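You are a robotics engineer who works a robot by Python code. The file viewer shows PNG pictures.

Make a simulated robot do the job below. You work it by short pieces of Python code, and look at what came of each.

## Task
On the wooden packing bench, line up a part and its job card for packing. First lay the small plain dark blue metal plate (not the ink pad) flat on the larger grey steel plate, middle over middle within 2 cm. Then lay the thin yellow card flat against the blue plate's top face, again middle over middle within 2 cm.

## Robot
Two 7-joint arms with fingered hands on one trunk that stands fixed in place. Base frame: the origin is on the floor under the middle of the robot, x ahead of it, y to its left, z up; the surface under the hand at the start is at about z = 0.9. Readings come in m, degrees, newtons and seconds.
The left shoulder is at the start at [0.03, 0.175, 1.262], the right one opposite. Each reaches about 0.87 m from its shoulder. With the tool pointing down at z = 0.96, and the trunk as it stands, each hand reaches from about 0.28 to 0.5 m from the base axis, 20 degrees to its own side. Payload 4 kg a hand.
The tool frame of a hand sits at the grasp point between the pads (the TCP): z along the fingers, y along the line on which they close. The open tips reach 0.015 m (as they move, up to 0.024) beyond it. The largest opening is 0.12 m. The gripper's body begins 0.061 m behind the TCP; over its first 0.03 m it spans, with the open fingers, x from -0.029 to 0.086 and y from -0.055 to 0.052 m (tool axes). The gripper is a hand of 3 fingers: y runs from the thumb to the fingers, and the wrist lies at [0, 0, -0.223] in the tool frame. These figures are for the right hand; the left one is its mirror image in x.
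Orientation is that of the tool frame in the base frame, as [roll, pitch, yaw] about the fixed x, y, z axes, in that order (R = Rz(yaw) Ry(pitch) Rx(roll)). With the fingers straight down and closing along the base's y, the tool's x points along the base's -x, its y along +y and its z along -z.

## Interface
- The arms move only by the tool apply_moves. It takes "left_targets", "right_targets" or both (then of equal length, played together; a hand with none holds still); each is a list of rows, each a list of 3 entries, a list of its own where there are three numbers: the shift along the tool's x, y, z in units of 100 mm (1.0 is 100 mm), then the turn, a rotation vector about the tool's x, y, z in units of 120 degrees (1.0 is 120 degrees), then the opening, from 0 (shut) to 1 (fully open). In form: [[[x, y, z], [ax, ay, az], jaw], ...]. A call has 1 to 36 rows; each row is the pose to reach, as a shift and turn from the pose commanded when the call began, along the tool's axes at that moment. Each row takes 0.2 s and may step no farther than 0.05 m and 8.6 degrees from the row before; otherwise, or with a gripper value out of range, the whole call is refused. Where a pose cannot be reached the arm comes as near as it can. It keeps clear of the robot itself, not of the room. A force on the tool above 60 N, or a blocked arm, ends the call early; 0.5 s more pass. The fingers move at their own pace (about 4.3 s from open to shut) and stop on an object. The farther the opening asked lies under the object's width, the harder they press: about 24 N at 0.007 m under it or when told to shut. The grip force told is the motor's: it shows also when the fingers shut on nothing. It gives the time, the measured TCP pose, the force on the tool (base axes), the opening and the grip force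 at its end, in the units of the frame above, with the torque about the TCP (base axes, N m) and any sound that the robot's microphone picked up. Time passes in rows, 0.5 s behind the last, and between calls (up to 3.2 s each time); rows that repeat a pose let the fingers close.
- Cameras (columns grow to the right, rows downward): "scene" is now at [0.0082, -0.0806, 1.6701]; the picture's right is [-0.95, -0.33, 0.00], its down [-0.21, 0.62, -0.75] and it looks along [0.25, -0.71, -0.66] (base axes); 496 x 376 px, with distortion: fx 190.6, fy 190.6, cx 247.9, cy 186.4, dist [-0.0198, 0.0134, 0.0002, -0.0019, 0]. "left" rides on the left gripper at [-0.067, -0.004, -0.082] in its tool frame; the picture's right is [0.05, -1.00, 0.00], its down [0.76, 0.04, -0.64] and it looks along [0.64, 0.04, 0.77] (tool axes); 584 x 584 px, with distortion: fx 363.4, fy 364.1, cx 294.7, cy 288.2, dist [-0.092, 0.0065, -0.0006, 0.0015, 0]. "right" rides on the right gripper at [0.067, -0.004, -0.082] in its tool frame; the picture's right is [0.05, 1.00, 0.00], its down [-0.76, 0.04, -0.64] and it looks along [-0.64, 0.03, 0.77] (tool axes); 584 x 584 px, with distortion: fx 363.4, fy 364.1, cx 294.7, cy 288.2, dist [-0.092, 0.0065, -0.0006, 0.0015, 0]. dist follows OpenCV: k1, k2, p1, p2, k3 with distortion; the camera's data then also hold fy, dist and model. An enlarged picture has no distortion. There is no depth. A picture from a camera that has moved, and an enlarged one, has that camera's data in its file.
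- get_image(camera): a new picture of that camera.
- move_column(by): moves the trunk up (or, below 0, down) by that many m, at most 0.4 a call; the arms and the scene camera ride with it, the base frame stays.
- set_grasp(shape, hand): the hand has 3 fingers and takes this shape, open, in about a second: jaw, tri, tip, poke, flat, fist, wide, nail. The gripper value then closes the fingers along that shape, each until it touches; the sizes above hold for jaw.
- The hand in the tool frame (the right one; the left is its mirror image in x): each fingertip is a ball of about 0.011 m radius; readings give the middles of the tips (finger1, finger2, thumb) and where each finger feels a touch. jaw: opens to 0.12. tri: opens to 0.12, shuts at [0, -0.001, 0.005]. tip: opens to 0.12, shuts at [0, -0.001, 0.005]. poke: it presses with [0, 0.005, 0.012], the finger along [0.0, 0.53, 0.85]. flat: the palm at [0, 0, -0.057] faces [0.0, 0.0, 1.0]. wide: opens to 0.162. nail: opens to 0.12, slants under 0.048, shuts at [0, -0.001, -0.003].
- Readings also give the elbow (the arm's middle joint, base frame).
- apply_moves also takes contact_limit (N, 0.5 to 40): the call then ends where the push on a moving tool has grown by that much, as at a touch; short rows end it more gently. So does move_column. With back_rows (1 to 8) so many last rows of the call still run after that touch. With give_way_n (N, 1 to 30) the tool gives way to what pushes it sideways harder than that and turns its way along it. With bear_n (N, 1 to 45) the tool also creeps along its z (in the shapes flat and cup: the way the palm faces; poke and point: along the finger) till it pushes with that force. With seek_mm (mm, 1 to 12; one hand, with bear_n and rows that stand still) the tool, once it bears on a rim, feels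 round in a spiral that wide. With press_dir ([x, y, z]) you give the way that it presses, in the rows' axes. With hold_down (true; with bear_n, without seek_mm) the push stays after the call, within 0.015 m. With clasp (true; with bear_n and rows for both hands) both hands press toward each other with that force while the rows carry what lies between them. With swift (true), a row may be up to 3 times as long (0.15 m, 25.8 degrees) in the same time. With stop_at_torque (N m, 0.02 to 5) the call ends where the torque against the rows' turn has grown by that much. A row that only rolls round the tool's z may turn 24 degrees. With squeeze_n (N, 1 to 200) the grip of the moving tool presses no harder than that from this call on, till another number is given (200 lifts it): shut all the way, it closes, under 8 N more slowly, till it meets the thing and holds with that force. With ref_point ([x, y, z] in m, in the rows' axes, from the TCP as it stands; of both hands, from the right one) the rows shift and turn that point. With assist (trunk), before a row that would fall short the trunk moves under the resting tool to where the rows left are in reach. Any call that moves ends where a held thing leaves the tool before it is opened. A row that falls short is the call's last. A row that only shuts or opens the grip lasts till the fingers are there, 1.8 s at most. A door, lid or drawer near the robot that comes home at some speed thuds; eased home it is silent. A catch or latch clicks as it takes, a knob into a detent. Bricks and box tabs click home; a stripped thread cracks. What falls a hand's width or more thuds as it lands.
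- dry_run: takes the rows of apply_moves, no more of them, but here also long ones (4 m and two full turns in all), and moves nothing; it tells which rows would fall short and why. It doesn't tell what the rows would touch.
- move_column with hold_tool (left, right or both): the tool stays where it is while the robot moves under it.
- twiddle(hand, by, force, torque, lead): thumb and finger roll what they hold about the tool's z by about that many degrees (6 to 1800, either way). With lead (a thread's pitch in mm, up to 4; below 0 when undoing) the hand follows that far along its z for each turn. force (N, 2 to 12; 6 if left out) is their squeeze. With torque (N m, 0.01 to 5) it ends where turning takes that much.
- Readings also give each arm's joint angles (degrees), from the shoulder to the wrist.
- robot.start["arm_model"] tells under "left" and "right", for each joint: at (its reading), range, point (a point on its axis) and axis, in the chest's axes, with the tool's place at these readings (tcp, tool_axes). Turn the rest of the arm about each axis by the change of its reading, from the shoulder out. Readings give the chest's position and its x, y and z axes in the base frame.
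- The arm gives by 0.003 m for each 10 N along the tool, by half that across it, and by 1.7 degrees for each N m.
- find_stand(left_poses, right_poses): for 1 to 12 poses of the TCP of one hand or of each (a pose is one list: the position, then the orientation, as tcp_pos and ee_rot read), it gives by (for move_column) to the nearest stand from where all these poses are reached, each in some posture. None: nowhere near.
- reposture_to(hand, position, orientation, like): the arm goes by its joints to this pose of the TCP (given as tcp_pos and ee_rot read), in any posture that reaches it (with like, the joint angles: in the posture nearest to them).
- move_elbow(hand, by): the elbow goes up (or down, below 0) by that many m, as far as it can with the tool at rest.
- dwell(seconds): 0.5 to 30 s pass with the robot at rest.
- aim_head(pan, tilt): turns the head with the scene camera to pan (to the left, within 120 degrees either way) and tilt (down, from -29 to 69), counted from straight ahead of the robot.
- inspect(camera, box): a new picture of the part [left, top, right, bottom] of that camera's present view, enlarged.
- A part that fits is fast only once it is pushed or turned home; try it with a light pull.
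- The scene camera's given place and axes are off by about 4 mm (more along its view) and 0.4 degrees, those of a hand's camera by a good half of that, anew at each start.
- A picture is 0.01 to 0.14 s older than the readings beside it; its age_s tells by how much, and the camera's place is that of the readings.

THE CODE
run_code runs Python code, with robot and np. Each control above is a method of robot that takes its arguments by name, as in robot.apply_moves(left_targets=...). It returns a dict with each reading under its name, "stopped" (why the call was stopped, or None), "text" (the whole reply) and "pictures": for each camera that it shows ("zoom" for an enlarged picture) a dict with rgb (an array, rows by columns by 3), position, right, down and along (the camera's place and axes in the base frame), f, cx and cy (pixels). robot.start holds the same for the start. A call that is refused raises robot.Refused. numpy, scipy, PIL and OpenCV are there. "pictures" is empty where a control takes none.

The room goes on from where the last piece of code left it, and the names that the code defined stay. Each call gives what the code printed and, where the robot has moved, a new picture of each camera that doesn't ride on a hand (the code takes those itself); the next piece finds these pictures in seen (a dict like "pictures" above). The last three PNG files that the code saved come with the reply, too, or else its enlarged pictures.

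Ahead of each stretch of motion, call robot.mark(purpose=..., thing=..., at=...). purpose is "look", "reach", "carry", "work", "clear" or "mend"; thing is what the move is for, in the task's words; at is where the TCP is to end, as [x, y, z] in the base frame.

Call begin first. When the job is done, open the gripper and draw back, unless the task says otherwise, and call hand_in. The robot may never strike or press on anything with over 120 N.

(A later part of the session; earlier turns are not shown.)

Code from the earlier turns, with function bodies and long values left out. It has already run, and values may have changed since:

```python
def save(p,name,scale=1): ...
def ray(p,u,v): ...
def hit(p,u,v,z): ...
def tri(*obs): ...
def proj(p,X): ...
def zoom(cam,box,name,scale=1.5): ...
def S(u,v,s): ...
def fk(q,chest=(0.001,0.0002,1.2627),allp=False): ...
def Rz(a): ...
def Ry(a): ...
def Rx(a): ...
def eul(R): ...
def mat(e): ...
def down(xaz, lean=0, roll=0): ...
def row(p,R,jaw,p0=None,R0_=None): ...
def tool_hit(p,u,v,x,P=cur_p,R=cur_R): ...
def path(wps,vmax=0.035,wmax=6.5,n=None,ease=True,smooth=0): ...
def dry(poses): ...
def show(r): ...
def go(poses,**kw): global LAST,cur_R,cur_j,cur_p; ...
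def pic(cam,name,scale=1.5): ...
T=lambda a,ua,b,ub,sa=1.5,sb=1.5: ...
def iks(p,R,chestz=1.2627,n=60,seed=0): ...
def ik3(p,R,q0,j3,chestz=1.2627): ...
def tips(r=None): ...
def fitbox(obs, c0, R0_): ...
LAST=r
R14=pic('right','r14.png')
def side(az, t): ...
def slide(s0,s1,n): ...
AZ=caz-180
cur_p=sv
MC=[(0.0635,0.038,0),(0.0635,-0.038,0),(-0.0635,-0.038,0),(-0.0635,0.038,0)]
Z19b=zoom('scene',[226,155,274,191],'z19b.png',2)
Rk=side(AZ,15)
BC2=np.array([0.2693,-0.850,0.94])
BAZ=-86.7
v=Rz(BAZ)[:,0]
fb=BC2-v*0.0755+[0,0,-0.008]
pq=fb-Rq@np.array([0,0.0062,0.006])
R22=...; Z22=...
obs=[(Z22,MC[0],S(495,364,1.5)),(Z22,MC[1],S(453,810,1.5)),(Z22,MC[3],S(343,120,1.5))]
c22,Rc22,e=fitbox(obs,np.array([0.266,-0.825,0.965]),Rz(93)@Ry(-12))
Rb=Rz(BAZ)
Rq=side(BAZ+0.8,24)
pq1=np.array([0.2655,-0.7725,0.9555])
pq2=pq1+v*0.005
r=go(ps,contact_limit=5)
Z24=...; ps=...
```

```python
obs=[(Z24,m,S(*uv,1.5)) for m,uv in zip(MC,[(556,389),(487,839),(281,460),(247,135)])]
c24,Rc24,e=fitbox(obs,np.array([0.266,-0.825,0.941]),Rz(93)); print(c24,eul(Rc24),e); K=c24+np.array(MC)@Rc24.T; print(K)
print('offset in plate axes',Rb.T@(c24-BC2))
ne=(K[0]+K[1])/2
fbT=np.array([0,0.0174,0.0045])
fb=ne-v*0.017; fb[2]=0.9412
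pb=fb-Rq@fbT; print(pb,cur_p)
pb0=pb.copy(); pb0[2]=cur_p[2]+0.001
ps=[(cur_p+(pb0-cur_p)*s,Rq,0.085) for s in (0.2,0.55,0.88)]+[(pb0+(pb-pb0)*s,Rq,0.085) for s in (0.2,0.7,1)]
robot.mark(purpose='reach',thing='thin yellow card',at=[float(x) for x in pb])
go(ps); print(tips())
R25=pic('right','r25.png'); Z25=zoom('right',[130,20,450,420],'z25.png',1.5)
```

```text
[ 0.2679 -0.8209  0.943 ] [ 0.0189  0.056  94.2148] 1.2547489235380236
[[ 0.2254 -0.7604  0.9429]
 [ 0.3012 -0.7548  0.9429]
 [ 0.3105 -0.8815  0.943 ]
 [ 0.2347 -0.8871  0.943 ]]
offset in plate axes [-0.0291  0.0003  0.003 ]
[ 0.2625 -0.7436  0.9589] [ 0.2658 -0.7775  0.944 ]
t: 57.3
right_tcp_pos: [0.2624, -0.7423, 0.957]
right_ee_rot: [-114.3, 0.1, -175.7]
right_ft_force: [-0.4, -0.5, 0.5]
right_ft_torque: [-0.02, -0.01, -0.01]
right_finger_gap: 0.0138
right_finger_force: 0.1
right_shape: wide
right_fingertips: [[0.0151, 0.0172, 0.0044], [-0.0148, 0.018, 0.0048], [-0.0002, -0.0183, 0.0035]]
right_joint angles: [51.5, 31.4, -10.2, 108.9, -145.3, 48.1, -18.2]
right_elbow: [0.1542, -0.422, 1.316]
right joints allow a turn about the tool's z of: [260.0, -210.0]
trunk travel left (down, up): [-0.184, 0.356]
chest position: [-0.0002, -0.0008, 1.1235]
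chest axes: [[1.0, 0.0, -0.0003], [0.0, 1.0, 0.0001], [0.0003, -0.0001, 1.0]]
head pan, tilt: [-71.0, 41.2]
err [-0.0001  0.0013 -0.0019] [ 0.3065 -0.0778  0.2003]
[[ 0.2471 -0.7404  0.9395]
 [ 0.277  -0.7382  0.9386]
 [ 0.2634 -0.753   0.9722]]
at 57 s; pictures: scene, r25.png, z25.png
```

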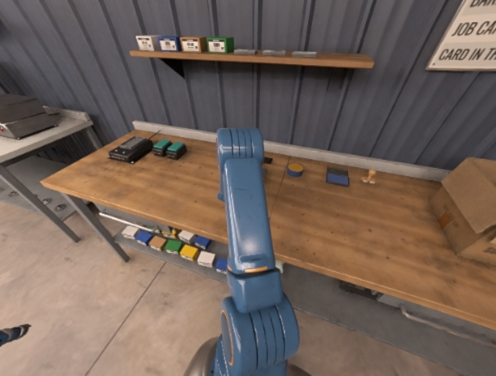

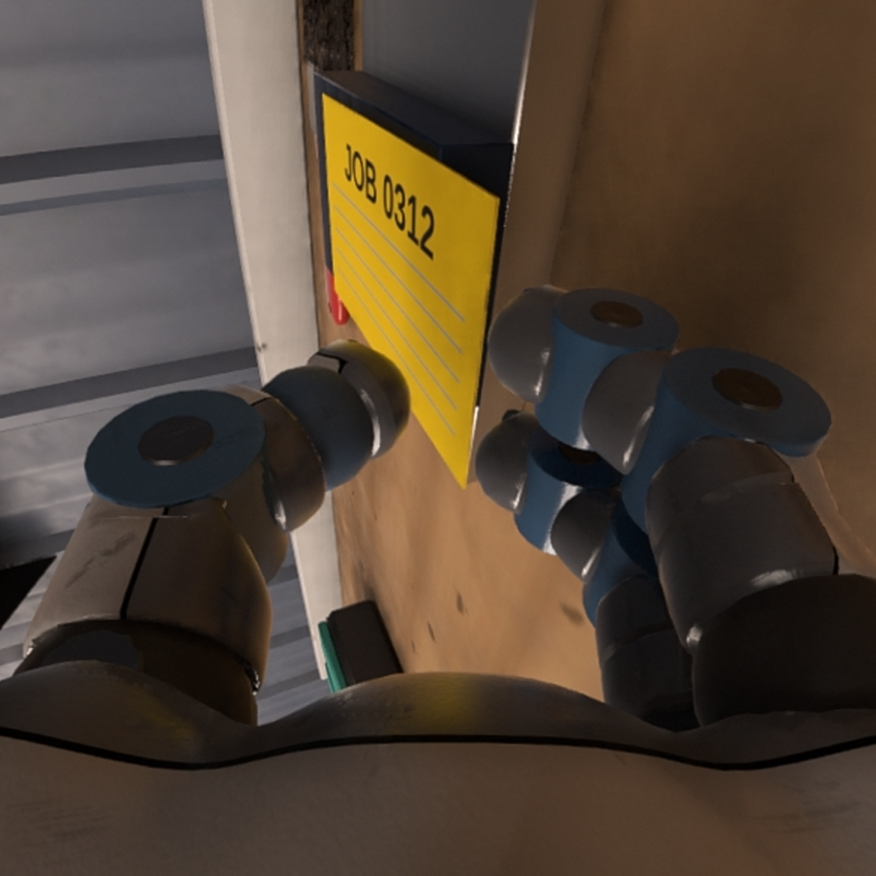

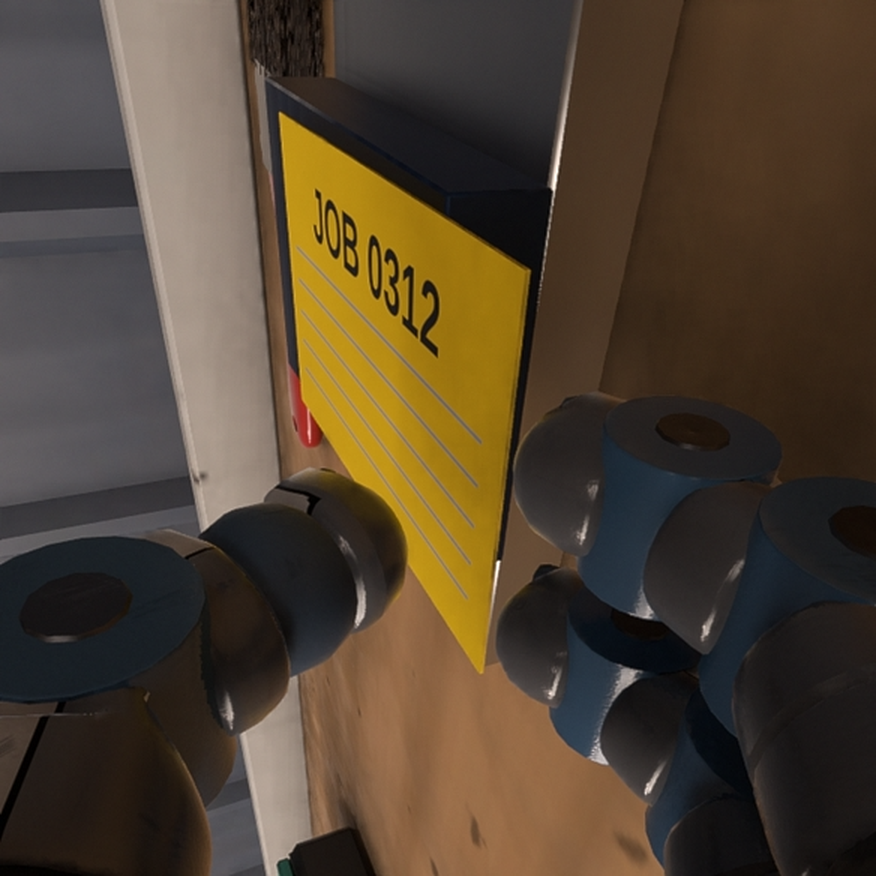

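```python
Rq2=side(BAZ,24)
fb=BC2-v*0.0740; fb[2]=0.9425
pe=fb-Rq2@fbT; print(pe)
first=cur_p+v*0.004; first[2]=pe[2]
ps=path([(first,Rq2,0.085),(pe,Rq2,0.085)],n=9)
robot.mark(purpose='work',thing='thin yellow card',at=[float(x) for x in pe])
go(ps,contact_limit=2.5); print(tips())
R26=pic('right','r26.png'); Z26=zoom('right',[130,20,450,420],'z26.png',1.5)
```

```text
[ 0.2652 -0.7791  0.9602]
t: 59.5
right_tcp_pos: [0.2637, -0.7785, 0.9577]
right_ee_rot: [-114.5, -0.1, -176.6]
right_ft_force: [-0.9, 0.4, 0.7]
right_ft_torque: [-0.02, 0.01, 0.01]
right_finger_gap: 0.0138
right_finger_force: 0.0
right_shape: wide
right_fingertips: [[0.0151, 0.0172, 0.0044], [-0.0148, 0.018, 0.0048], [-0.0002, -0.0183, 0.0035]]
right_joint angles: [52.6, 34.0, -11.3, 100.8, -143.2, 42.9, -21.0]
right_elbow: [0.1555, -0.429, 1.3039]
right joints allow a turn about the tool's z of: [260.0, -210.0]
trunk travel left (down, up): [-0.184, 0.356]
chest position: [-0.0001, -0.0007, 1.1235]
chest axes: [[1.0, 0.0, -0.0003], [0.0, 1.0, 0.0], [0.0003, 0.0, 1.0]]
head pan, tilt: [-71.0, 41.2]
err [-0.0015  0.0006 -0.0025] [0.4933 0.129  0.0996]
[[ 0.2484 -0.7763  0.9403]
 [ 0.2783 -0.7745  0.9393]
 [ 0.2646 -0.7892  0.9729]]
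at 60 s; pictures: scene, r26.png, z26.png
```

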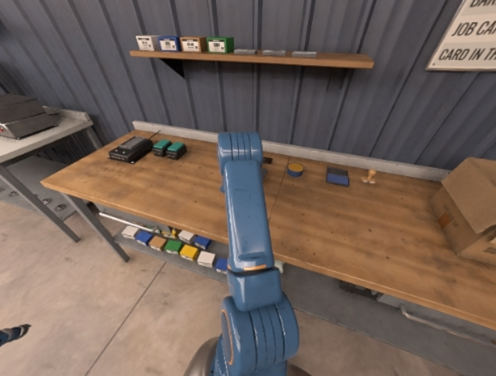

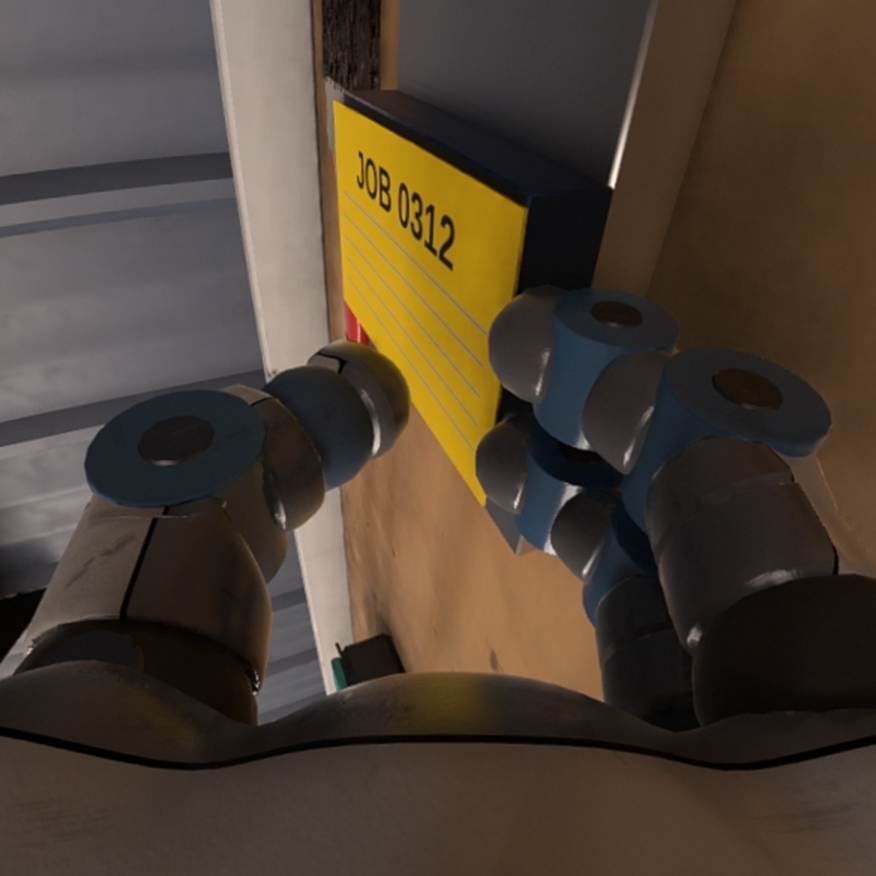

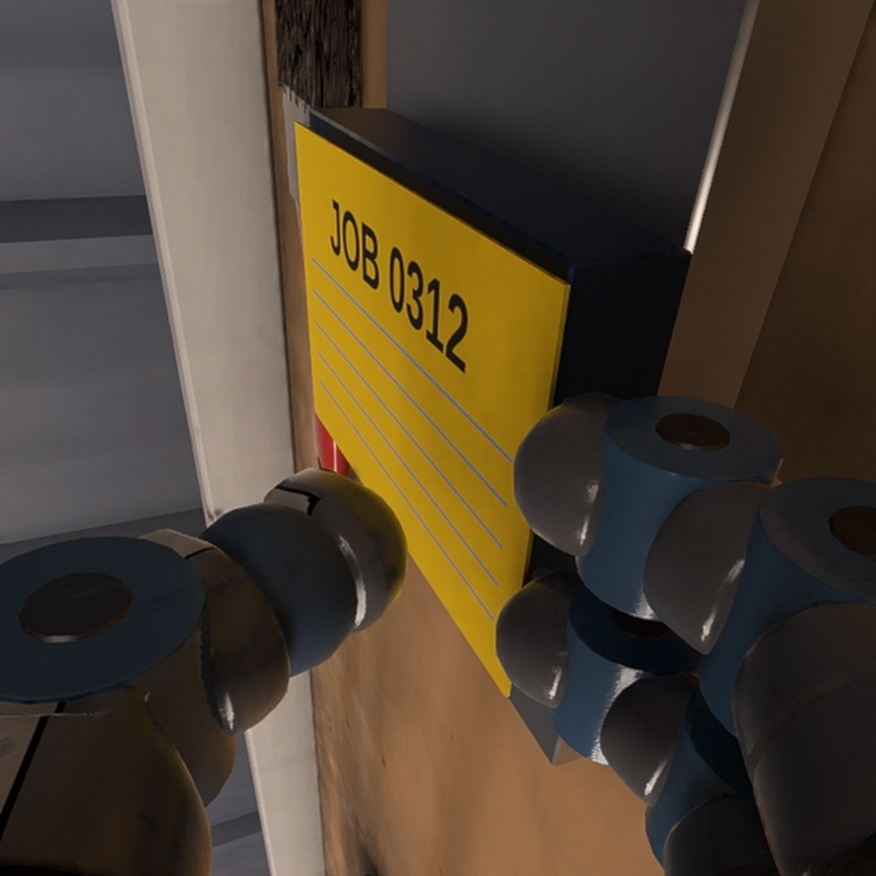

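```python
obs=[(Z26,m,S(*uv,1.5)) for m,uv in zip(MC,[(566,283),(507,697),(315,412),(295,123)])]
c26,Rc26,e=fitbox(obs,BC2,Rz(93)); print(c26,eul(Rc26),e,'offset',Rb.T@(c26-BC2))
if np.linalg.norm((c26-BC2)[:2])<0.01:
    end=np.array([0.39,-0.56,1.07])
    ps=path([(cur_p-v*0.03,Rq2,0.085),(cur_p-v*0.065+[0.01,0,0.04],Rq2,0.085),(end,Rq2,1)],vmax=0.02,smooth=1.0)
    ps=[(p,R,0.085 if i<3 else 0.75) for i,(p,R,j) in enumerate(ps)]
    if 'every row' in dry(ps):
        robot.mark(purpose='clear',thing='thin yellow card',at=[float(x) for x in end])
        go(ps)
        R27=pic('right','r27.png'); Z27=zoom('scene',[226,155,274,191],'z27.png',2); S27=pic('scene','s27.png',2)
```

```text
[ 0.2694 -0.8499  0.9429] [-0.1264  0.0222 94.0738] 0.23540153203876604 offset [-0.0001  0.0001  0.0029]
every row is in reach
right fingertips at the last pose, as now bent (base frame): [[0.374, -0.557, 1.051], [0.404, -0.555, 1.051], [0.39, -0.571, 1.084]]
t: 63.3
right_tcp_pos: [0.3894, -0.559, 1.0683]
right_ee_rot: [-114.5, 0.0, -176.6]
right_ft_force: [0.7, 0.6, 0.4]
right_ft_torque: [-0.01, 0.02, 0.01]
right_finger_gap: 0.1221
right_finger_force: 0.1
right_shape: wide
right_fingertips: [[0.0148, 0.0712, 0.0048], [-0.0158, 0.0709, 0.004], [0.0, -0.0729, 0.0036]]
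right_joint angles: [23.5, 20.1, -1.1, 117.7, -108.1, 68.2, -40.8]
right_elbow: [0.1672, -0.3327, 1.3841]
right joints allow a turn about the tool's z of: [210.0, -130.0]
trunk travel left (down, up): [-0.184, 0.356]
chest position: [-0.0001, -0.0007, 1.1234]
chest axes: [[1.0, 0.0, -0.0003], [0.0, 1.0, 0.0], [0.0003, 0.0, 1.0]]
head pan, tilt: [-71.0, 41.2]
err [-0.0006  0.001  -0.0017] [0.4991 0.0292 0.1   ]
at 63 s; pictures: scene, r27.png, z27.png, s27.png
```

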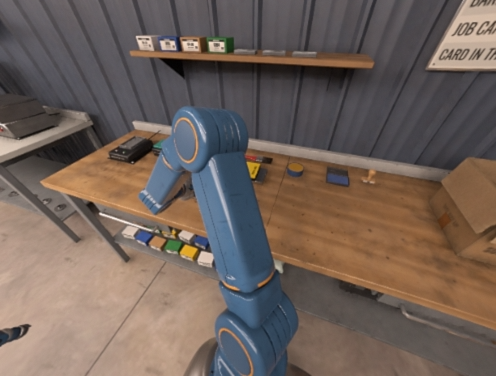

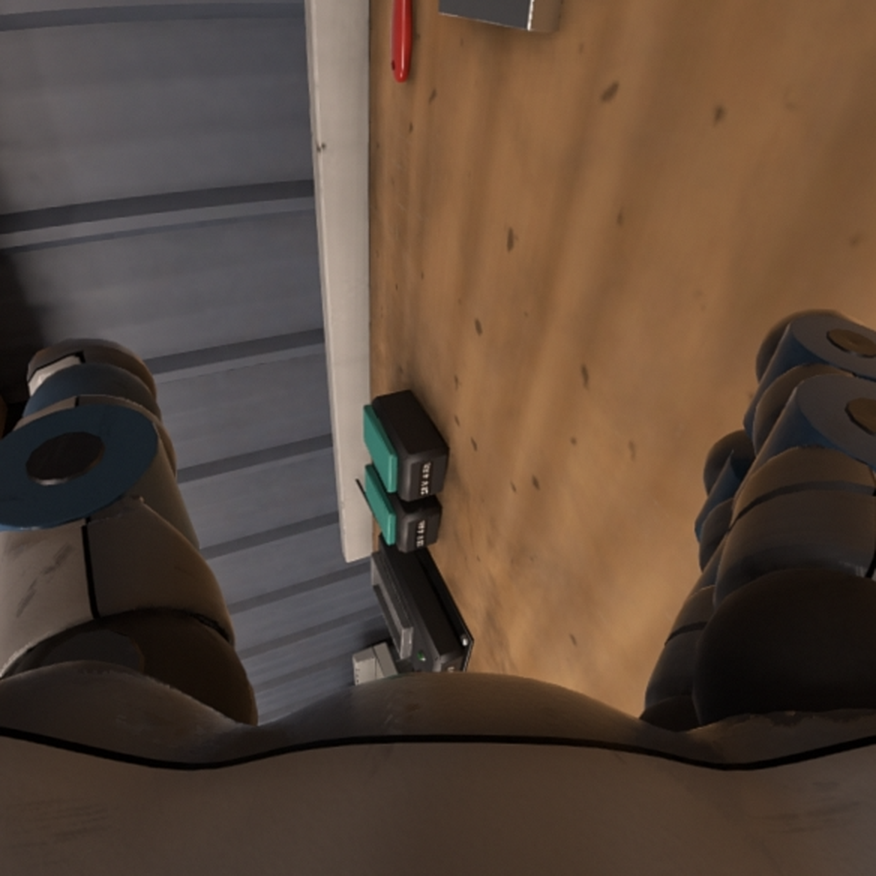

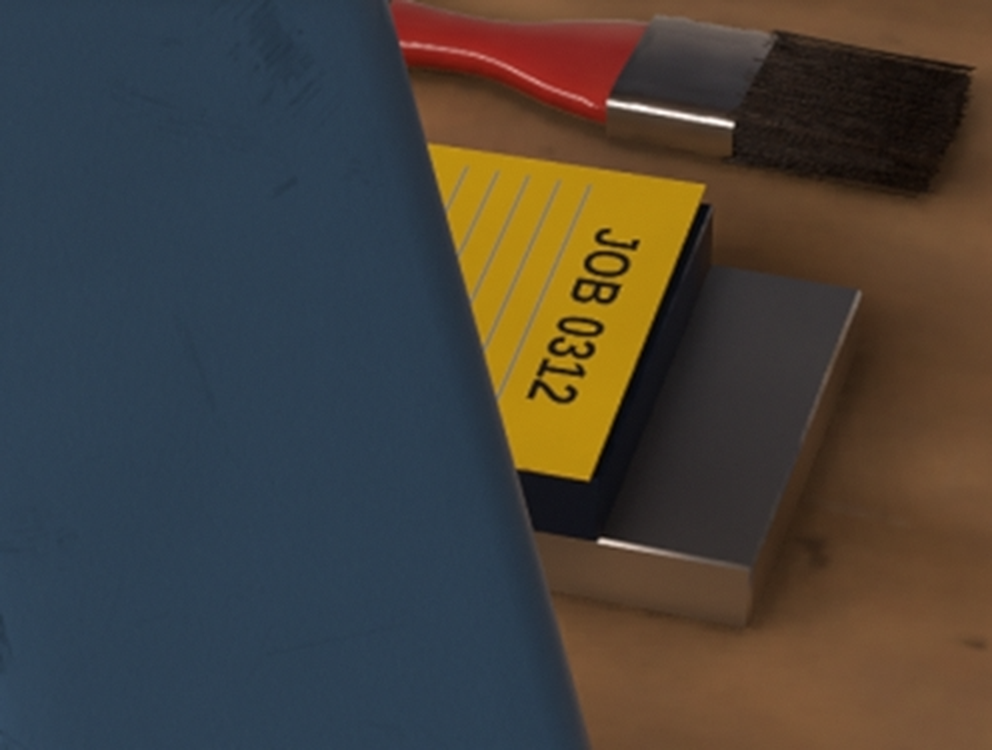

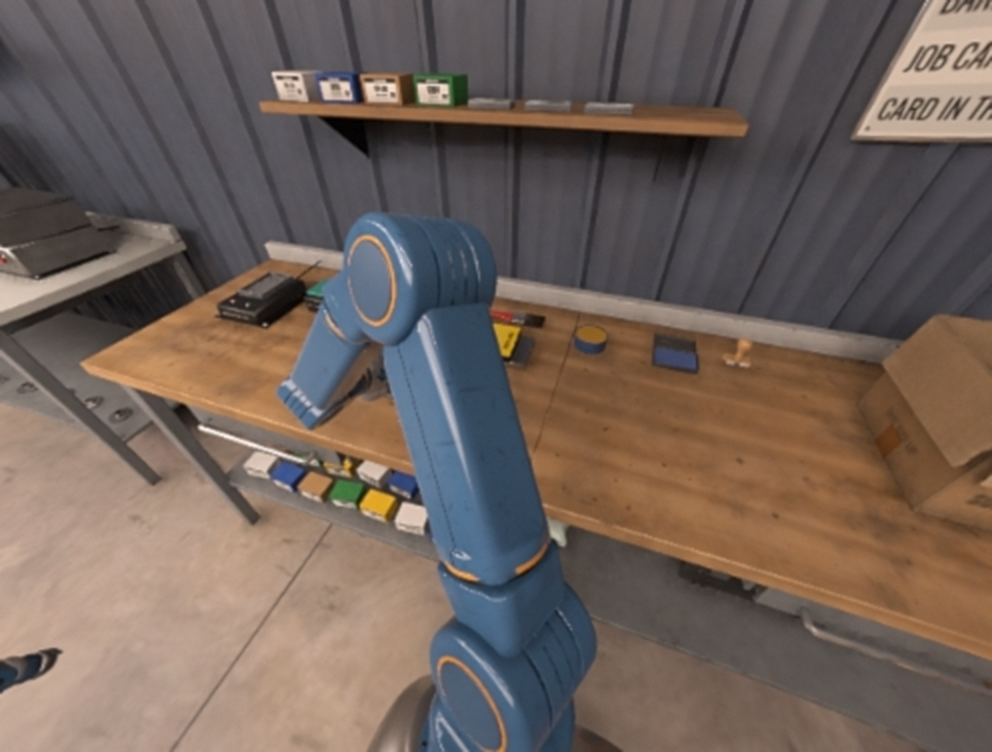

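```python
Gs=np.array([hit(Z19b,*S(*uv,2),0.92) for uv in [(135,449),(291,190),(862,290),(753,565)]])
Bs=np.array([hit(Z19b,*S(*uv,2),0.94) for uv in [(286,425),(423,157),(714,203),(601,475)]])
print('blue-grey',Bs.mean(0)-Gs.mean(0))
a=hit(Z27,*S(590,480,2),0.941); b=hit(Z27,*S(706,185,2),0.941); d=(b-a)/np.linalg.norm(b-a)
print('card-blue',(a+b)/2+Rz(90)@d*0.038-Bs.mean(0),np.linalg.norm(b-a))
print('moved since',hit(Z27,*S(712,205,2),0.94)-Bs[2],hit(Z27,*S(861,291,2),0.92)-Gs[2])
```

```text
blue-grey [-0.0004  0.0021  0.02  ]
card-blue [ 0.0011 -0.0023  0.001 ] 0.12912676976277054
moved since [ 0.0002 -0.      0.    ] [-0.     -0.0005  0.    ]
at 63 s; pictures: none, as the robot has not moved
```

Request:
hand_in()

```text
Handed in.
```

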